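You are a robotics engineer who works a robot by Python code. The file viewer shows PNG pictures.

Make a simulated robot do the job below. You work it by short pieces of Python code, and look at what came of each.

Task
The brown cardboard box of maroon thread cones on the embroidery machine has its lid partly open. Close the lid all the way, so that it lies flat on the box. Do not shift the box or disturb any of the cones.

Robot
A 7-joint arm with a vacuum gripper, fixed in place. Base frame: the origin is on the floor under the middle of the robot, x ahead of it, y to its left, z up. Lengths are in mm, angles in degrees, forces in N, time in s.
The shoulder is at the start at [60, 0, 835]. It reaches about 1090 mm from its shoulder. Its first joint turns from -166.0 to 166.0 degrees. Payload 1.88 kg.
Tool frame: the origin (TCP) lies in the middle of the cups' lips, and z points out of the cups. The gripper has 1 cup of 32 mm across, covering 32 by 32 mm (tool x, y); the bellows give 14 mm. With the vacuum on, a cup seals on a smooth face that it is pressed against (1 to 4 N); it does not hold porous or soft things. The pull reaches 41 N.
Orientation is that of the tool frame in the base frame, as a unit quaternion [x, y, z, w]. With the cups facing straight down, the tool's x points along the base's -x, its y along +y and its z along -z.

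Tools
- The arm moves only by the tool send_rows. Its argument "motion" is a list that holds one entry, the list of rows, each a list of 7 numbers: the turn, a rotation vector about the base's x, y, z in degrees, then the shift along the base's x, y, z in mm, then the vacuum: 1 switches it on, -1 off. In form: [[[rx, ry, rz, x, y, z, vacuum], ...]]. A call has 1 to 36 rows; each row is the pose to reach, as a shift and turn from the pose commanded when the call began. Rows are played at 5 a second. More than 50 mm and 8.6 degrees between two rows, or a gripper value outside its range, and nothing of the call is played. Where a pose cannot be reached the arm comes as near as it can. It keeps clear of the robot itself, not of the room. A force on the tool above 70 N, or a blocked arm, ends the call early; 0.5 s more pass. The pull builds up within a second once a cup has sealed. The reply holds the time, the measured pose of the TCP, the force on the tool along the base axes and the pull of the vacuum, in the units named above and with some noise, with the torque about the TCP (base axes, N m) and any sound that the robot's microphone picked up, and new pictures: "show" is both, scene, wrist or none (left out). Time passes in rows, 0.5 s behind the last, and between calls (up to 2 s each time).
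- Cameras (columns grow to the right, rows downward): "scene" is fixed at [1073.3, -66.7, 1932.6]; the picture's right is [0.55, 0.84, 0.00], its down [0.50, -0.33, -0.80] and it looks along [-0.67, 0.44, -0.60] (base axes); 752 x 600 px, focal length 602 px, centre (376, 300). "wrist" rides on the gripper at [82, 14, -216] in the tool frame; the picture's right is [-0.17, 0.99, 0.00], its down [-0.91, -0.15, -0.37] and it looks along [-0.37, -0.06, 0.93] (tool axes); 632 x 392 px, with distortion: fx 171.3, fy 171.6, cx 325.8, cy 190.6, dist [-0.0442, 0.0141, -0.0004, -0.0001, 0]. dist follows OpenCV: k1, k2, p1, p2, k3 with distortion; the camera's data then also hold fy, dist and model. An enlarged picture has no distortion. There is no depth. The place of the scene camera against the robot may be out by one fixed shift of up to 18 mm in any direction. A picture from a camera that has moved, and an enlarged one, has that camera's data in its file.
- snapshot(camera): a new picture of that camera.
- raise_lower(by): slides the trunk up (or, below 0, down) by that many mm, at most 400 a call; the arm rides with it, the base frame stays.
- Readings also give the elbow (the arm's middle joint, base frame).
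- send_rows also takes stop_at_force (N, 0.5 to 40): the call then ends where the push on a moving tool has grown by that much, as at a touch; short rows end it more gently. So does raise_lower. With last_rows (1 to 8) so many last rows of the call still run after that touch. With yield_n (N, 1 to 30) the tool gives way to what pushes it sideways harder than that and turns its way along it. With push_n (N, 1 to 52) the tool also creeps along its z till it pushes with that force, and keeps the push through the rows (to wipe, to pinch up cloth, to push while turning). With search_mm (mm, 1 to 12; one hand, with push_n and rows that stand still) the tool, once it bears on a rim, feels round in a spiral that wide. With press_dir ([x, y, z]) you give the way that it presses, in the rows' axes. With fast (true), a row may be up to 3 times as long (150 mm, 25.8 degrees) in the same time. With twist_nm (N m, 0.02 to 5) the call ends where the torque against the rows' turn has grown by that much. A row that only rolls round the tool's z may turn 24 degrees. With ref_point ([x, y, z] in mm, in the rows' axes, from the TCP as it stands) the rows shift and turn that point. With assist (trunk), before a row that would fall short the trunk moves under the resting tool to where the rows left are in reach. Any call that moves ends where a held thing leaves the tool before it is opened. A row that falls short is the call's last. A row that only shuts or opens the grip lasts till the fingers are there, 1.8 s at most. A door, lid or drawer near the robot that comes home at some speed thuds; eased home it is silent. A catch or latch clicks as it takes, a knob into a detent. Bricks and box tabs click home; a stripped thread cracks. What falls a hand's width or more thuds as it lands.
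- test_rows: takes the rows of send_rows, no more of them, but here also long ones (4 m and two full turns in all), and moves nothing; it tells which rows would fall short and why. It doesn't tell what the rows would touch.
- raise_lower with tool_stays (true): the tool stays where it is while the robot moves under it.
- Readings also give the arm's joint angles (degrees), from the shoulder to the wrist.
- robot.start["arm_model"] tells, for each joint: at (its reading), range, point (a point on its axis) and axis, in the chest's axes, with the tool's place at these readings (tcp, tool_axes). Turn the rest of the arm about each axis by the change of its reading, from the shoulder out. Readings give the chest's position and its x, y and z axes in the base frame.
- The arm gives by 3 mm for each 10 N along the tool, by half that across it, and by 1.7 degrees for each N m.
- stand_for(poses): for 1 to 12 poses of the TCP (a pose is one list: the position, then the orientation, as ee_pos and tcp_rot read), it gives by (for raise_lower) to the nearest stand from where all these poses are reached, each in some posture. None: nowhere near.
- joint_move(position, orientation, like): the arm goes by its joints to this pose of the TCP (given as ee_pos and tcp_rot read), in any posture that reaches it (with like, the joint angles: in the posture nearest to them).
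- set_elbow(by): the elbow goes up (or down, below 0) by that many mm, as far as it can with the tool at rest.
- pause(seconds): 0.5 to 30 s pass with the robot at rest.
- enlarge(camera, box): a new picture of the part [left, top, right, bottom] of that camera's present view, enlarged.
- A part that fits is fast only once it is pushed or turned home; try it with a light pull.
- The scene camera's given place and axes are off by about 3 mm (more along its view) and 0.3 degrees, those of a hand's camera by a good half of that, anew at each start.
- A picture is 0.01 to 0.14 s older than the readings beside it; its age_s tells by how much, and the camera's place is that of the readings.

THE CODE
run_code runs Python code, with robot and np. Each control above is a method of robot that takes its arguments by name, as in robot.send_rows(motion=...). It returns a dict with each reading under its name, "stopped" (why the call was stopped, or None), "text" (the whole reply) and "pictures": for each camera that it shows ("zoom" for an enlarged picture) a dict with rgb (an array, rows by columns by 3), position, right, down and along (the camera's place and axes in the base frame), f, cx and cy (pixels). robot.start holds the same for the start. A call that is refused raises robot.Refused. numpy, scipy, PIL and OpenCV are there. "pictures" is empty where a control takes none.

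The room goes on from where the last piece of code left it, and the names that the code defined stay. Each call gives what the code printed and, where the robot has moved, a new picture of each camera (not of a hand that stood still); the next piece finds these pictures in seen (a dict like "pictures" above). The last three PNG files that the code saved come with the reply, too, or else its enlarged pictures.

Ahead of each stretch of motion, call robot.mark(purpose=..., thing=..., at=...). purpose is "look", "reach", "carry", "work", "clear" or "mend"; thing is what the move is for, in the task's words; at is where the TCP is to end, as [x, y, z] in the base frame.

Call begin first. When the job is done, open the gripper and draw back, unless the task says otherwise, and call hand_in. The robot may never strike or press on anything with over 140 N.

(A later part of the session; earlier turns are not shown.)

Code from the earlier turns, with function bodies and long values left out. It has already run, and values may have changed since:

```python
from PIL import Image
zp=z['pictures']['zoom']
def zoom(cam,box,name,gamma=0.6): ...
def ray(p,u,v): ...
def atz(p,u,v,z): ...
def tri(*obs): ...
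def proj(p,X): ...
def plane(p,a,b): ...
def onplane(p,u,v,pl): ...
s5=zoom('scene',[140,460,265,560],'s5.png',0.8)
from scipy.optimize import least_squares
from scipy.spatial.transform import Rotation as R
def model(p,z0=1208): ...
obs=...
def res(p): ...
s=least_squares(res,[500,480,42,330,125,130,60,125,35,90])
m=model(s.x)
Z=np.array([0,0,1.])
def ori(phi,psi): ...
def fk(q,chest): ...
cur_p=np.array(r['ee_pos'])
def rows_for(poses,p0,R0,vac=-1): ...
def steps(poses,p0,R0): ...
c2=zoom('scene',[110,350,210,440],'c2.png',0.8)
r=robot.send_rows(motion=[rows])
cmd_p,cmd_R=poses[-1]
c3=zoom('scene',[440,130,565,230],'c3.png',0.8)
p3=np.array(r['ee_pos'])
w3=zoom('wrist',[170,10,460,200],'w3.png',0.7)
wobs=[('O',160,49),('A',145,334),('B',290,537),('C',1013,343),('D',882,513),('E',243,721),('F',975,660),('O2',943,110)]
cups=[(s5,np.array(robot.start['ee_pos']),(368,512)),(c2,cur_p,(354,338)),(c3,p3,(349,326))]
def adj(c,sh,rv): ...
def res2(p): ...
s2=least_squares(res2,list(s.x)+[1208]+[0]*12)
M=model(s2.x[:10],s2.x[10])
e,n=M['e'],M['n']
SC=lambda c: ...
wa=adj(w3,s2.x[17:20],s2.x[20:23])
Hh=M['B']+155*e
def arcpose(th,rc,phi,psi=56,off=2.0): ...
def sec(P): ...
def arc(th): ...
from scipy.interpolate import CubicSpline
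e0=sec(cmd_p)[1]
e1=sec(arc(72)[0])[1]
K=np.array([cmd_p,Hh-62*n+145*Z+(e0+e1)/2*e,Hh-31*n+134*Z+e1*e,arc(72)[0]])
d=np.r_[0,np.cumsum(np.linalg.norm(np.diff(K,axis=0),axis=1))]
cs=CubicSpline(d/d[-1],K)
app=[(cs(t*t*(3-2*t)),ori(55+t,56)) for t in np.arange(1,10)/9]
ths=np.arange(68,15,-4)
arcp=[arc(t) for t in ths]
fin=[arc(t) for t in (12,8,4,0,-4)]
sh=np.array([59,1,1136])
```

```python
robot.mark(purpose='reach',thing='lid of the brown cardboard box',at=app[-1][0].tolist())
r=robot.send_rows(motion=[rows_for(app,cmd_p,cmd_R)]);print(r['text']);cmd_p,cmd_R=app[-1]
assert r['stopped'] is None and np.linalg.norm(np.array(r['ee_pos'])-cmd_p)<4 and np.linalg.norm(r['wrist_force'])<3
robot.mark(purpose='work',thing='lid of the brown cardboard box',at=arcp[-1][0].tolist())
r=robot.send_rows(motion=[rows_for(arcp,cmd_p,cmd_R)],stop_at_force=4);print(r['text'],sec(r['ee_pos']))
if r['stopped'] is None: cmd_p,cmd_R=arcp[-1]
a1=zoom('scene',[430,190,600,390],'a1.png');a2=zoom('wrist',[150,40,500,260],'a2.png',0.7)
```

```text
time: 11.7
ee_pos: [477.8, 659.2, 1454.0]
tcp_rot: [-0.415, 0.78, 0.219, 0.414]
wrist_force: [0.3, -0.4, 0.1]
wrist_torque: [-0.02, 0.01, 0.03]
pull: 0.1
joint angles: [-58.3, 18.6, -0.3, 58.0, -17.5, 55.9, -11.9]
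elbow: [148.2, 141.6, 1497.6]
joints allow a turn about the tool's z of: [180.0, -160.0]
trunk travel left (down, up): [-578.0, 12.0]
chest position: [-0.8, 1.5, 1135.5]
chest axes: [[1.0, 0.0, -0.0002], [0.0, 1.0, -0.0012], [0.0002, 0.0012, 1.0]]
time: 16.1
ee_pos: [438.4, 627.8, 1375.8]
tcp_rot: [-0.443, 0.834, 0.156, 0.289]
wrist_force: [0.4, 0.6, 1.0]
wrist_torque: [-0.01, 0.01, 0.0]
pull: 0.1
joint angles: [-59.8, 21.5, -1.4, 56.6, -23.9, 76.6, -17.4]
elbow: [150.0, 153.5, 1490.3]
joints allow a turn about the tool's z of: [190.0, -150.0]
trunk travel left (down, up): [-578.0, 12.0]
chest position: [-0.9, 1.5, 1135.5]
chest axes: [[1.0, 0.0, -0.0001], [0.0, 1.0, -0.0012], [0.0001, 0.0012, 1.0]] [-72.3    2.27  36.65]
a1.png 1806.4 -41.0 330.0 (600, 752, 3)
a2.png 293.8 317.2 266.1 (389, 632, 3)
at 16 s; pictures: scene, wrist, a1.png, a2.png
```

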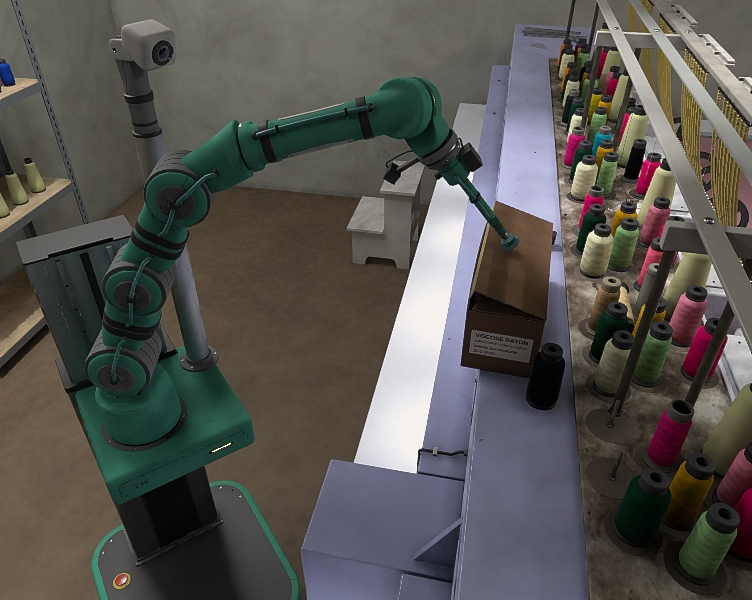

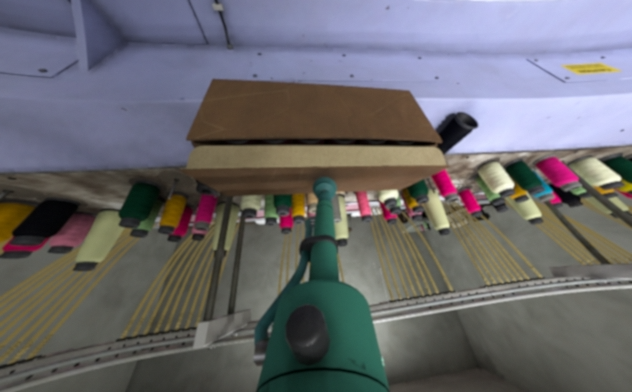

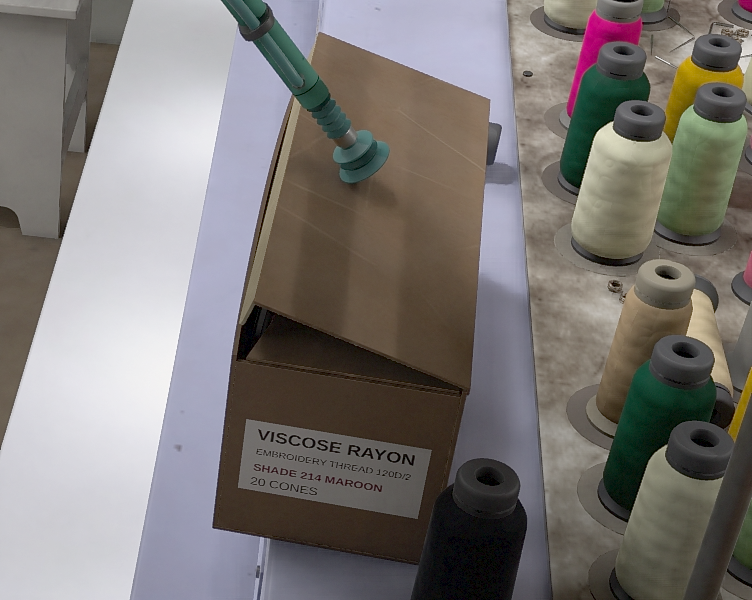

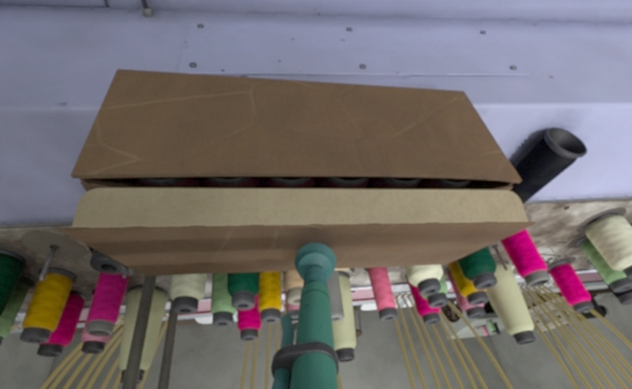

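```python
fin=[arc(t) for t in (13.5,11,8.5,6.5,4.5,3,1.5,0.5,-0.5,-1.5)]
robot.mark(purpose='work',thing='lid of the brown cardboard box',at=fin[-1][0].tolist())
r=robot.send_rows(motion=[rows_for(fin,cmd_p,cmd_R)],stop_at_force=9);print(r['text'],sec(r['ee_pos']),sec(fin[-1][0]))
if r['stopped'] is None: cmd_p,cmd_R=fin[-1]
a1=zoom('scene',[430,190,600,390],'a1.png');a3=zoom('scene',[450,275,575,385],'a3.png');a2=zoom('wrist',[150,40,500,260],'a2.png',0.7)
```

```text
time: 18.5
ee_pos: [435.1, 626.7, 1348.2]
tcp_rot: [-0.448, 0.842, 0.142, 0.266]
wrist_force: [0.3, -1.2, 1.0]
wrist_torque: [0.0, 0.0, 0.0]
pull: 0.1
joint angles: [-60.0, 22.1, -0.5, 57.4, -24.4, 77.8, -17.7]
elbow: [151.3, 159.2, 1489.0]
joints allow a turn about the tool's z of: [190.0, -150.0]
trunk travel left (down, up): [-578.0, 12.0]
chest position: [-0.9, 1.4, 1135.5]
chest axes: [[1.0, 0.0, -0.0001], [0.0, 1.0, -0.0011], [0.0001, 0.0011, 1.0]]
heard: click [-75.5    3.64   9.05] [-75.37   3.43   8.87]
a1.png 1806.4 -41.0 330.0 (600, 752, 3)
a3.png 3284.3 -368.5 136.4 (600, 752, 3)
a2.png 293.8 317.2 266.1 (389, 632, 3)
at 19 s; pictures: scene, wrist, a1.png, a3.png, a2.png
```

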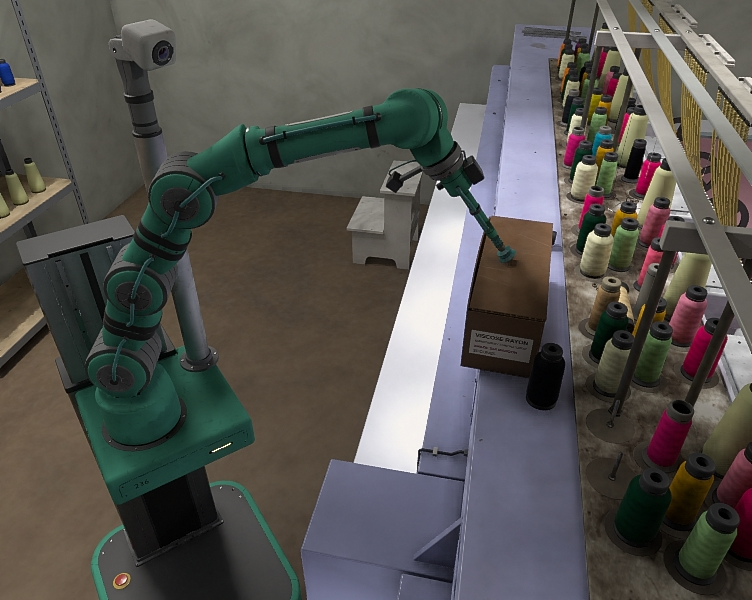

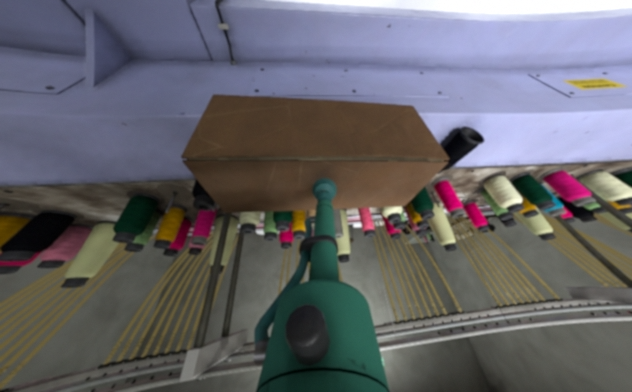

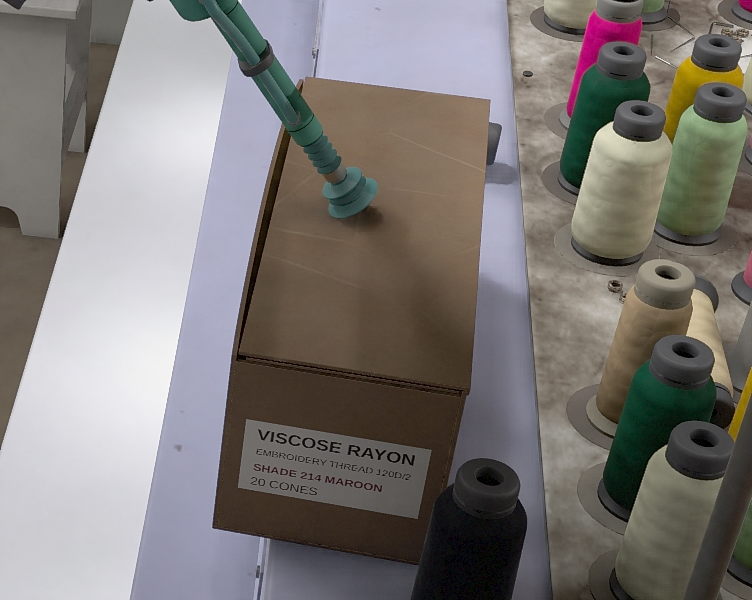

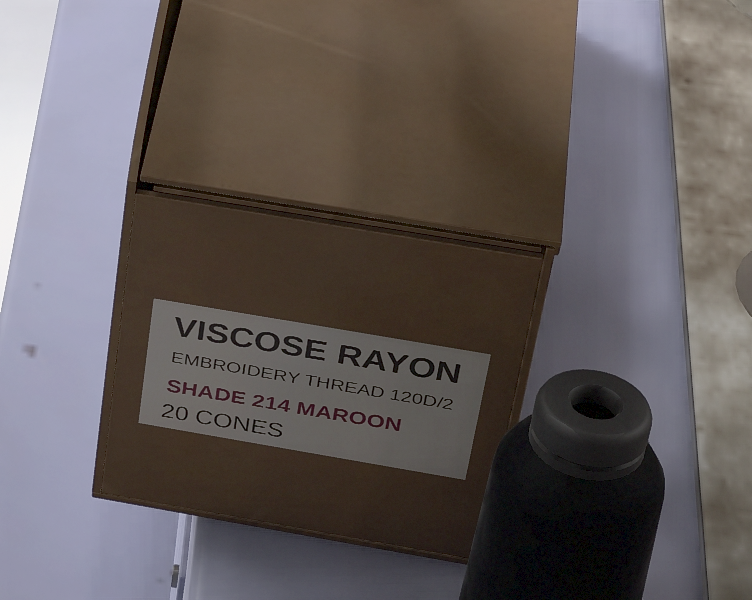

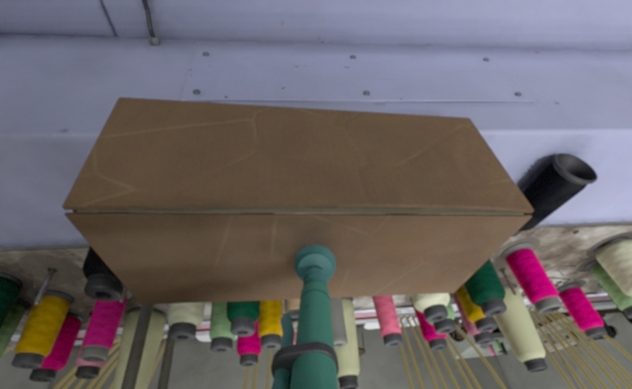

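```python
b0=zoom('scene',[460,295,555,330],'b0.png')
dn=-Z+0.3*np.array([np.cos(np.radians(56)),np.sin(np.radians(56)),0])
ps=[(cmd_p+k*dn,cmd_R) for k in (1,2,2.7,3.3)]
robot.mark(purpose='work',thing='lid of the brown cardboard box',at=ps[-1][0].tolist())
r=robot.send_rows(motion=[rows_for(ps,cmd_p,cmd_R)],stop_at_force=4);print(r['text'],sec(r['ee_pos']))
if r['stopped'] is None: cmd_p,cmd_R=ps[-1]
else: cmd_p,cmd_R=np.array(r['ee_pos']),R.from_quat(r['tcp_rot'])
b1=zoom('scene',[460,295,555,330],'b1.png');a1=zoom('scene',[430,190,600,390],'a1.png')
```

```text
b0.png 4766.3 -664.9 201.1 (600, 752, 3)
time: 19.7
ee_pos: [436.5, 628.0, 1347.9]
tcp_rot: [-0.447, 0.842, 0.142, 0.266]
wrist_force: [0.8, -0.2, 1.7]
wrist_torque: [-0.04, 0.0, 0.0]
pull: 0.0
joint angles: [-60.0, 22.4, -0.5, 57.3, -24.4, 77.6, -17.6]
elbow: [151.3, 160.7, 1483.9]
joints allow a turn about the tool's z of: [190.0, -150.0]
trunk travel left (down, up): [-578.0, 12.0]
chest position: [-0.9, 1.4, 1135.5]
chest axes: [[1.0, 0.0, -0.0001], [0.0, 1.0, -0.0011], [0.0001, 0.0011, 1.0]] [-73.59   3.68   8.75]
b1.png 4766.3 -664.9 201.1 (600, 752, 3)
a1.png 1806.4 -41.0 330.0 (600, 752, 3)
at 20 s; pictures: scene, wrist, b0.png, b1.png, a1.png
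```

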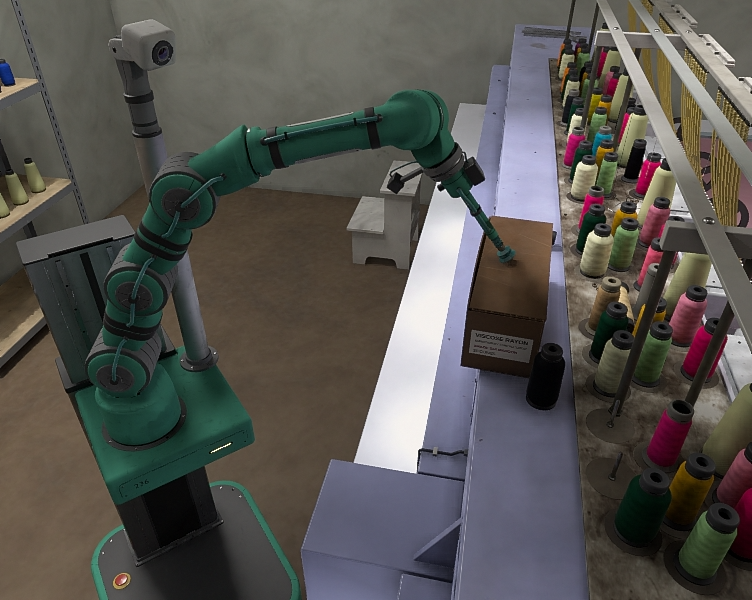

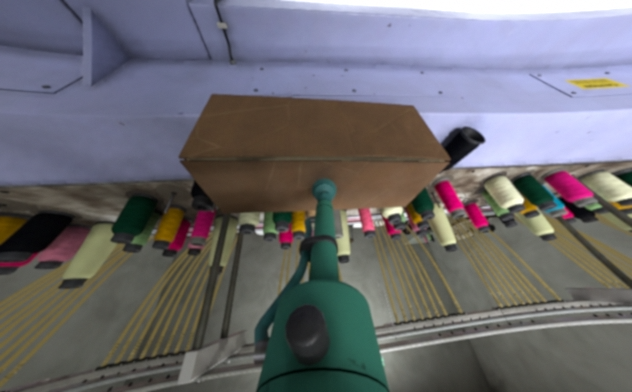

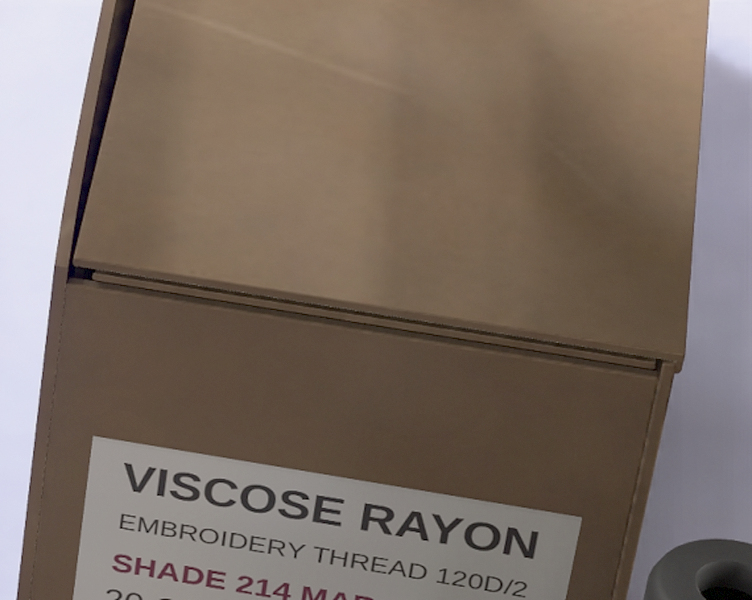

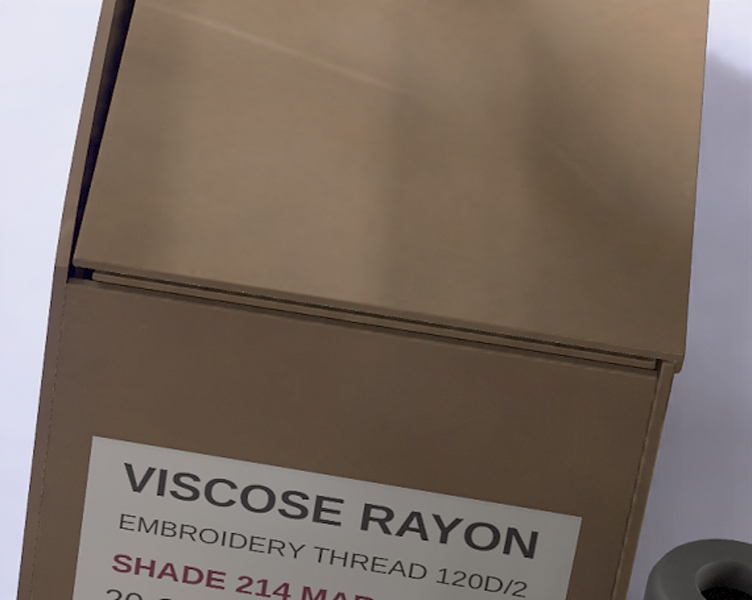

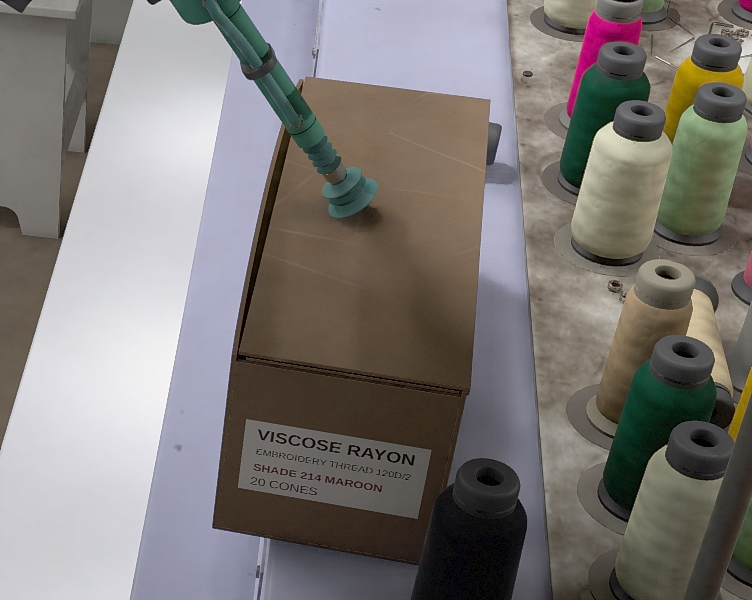

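```python
rad=np.array([np.cos(np.radians(58)),np.sin(np.radians(58)),0])
ps=[]
for i in range(1,10):
    t=i/9;t=t*t*(3-2*t)
    ps.append((cmd_p+Z*(150*t-40*t*t)-rad*(60*t+70*t*t),ori(35+4*t,56)))
rows=rows_for(ps,cmd_p,cmd_R);tt=robot.test_rows(motion=[rows])['text'];print(tt);assert 'every row' in tt
robot.mark(purpose='clear',thing='lid of the brown cardboard box',at=ps[-1][0].tolist())
r=robot.send_rows(motion=[rows]);print(r['text']);cmd_p,cmd_R=ps[-1]
b2=zoom('scene',[460,295,555,330],'b2.png');a2=zoom('wrist',[170,60,480,260],'a2.png',0.7)
ze=robot.enlarge(camera='scene',box=[420,150,620,420])['pictures']['zoom']
df=np.clip(np.abs(ze['rgb'].astype(int)-zp['rgb'])*4,0,255).astype(np.uint8)
Image.fromarray(np.hstack([ze['rgb'],df])).save('df.png')
```

```text
every row is in reach
time: 21.9
ee_pos: [367.5, 517.9, 1457.7]
tcp_rot: [-0.443, 0.832, 0.156, 0.295]
wrist_force: [-0.1, -0.3, 0.1]
wrist_torque: [0.0, -0.05, -0.03]
pull: 0.0
joint angles: [-60.8, 4.6, -2.5, 68.1, -27.4, 84.0, -19.5]
elbow: [90.8, 55.5, 1530.4]
joints allow a turn about the tool's z of: [190.0, -150.0]
trunk travel left (down, up): [-578.0, 12.0]
chest position: [-1.1, 1.2, 1135.5]
chest axes: [[1.0, 0.0, 0.0001], [0.0, 1.0, -0.0009], [-0.0001, 0.0009, 1.0]]
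b2.png 4766.3 -664.9 201.1 (600, 752, 3)
a2.png 323.2 317.3 254.3 (389, 632, 3)
at 22 s; pictures: scene, wrist, b2.png, a2.png, df.png
```

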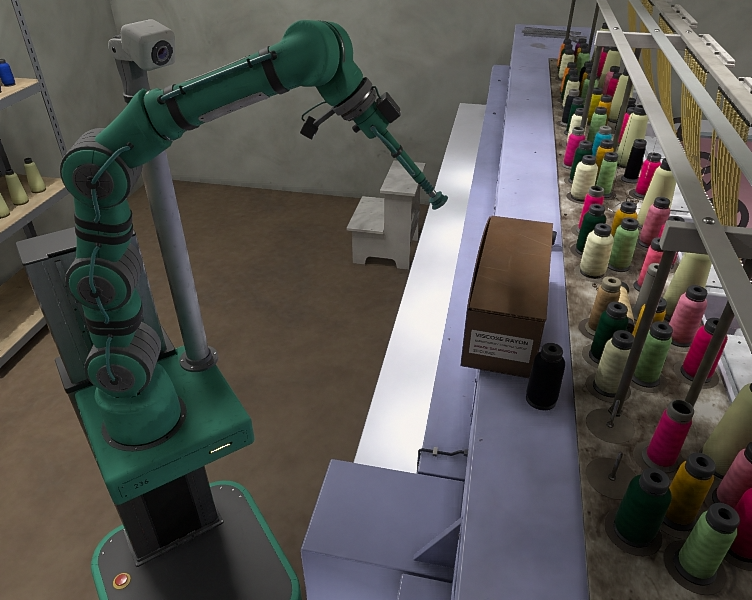

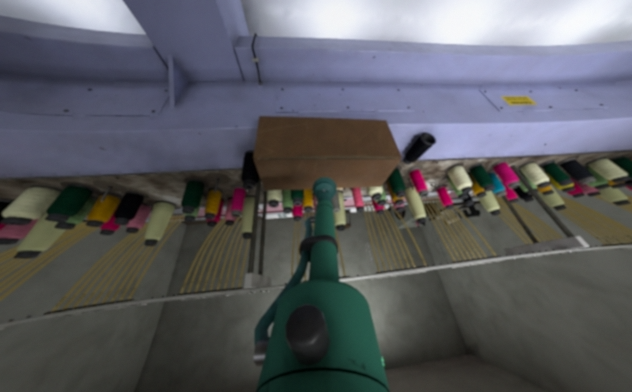

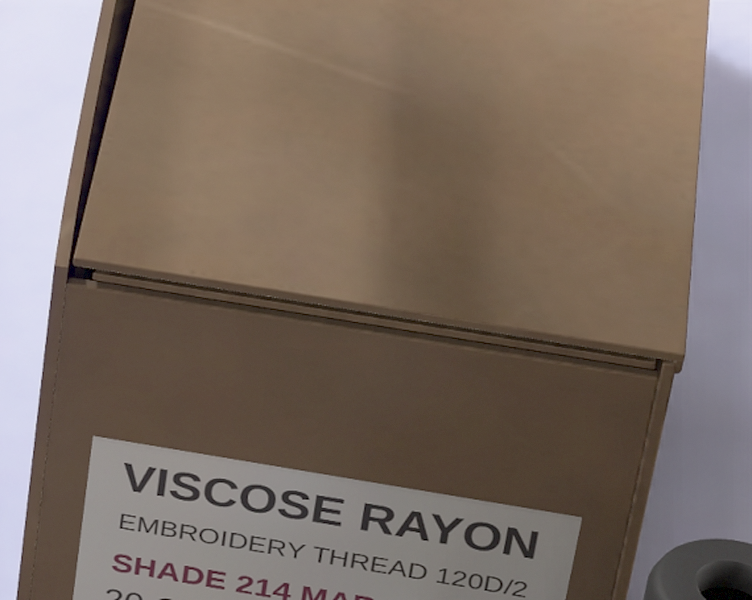

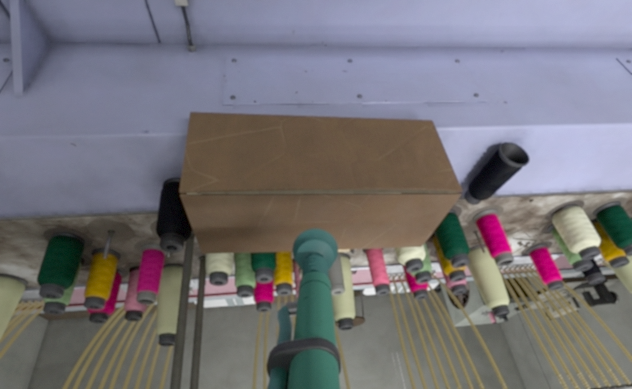

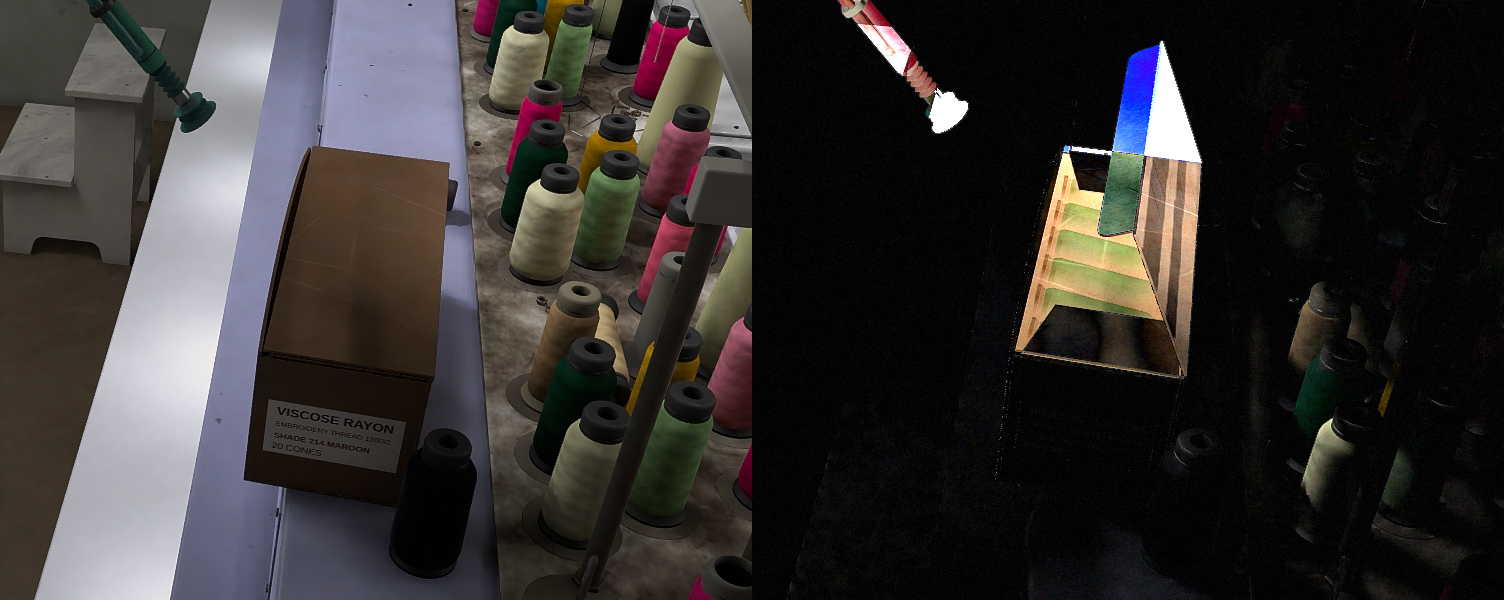

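Request:
hand_in()

```text
Handed in.
```

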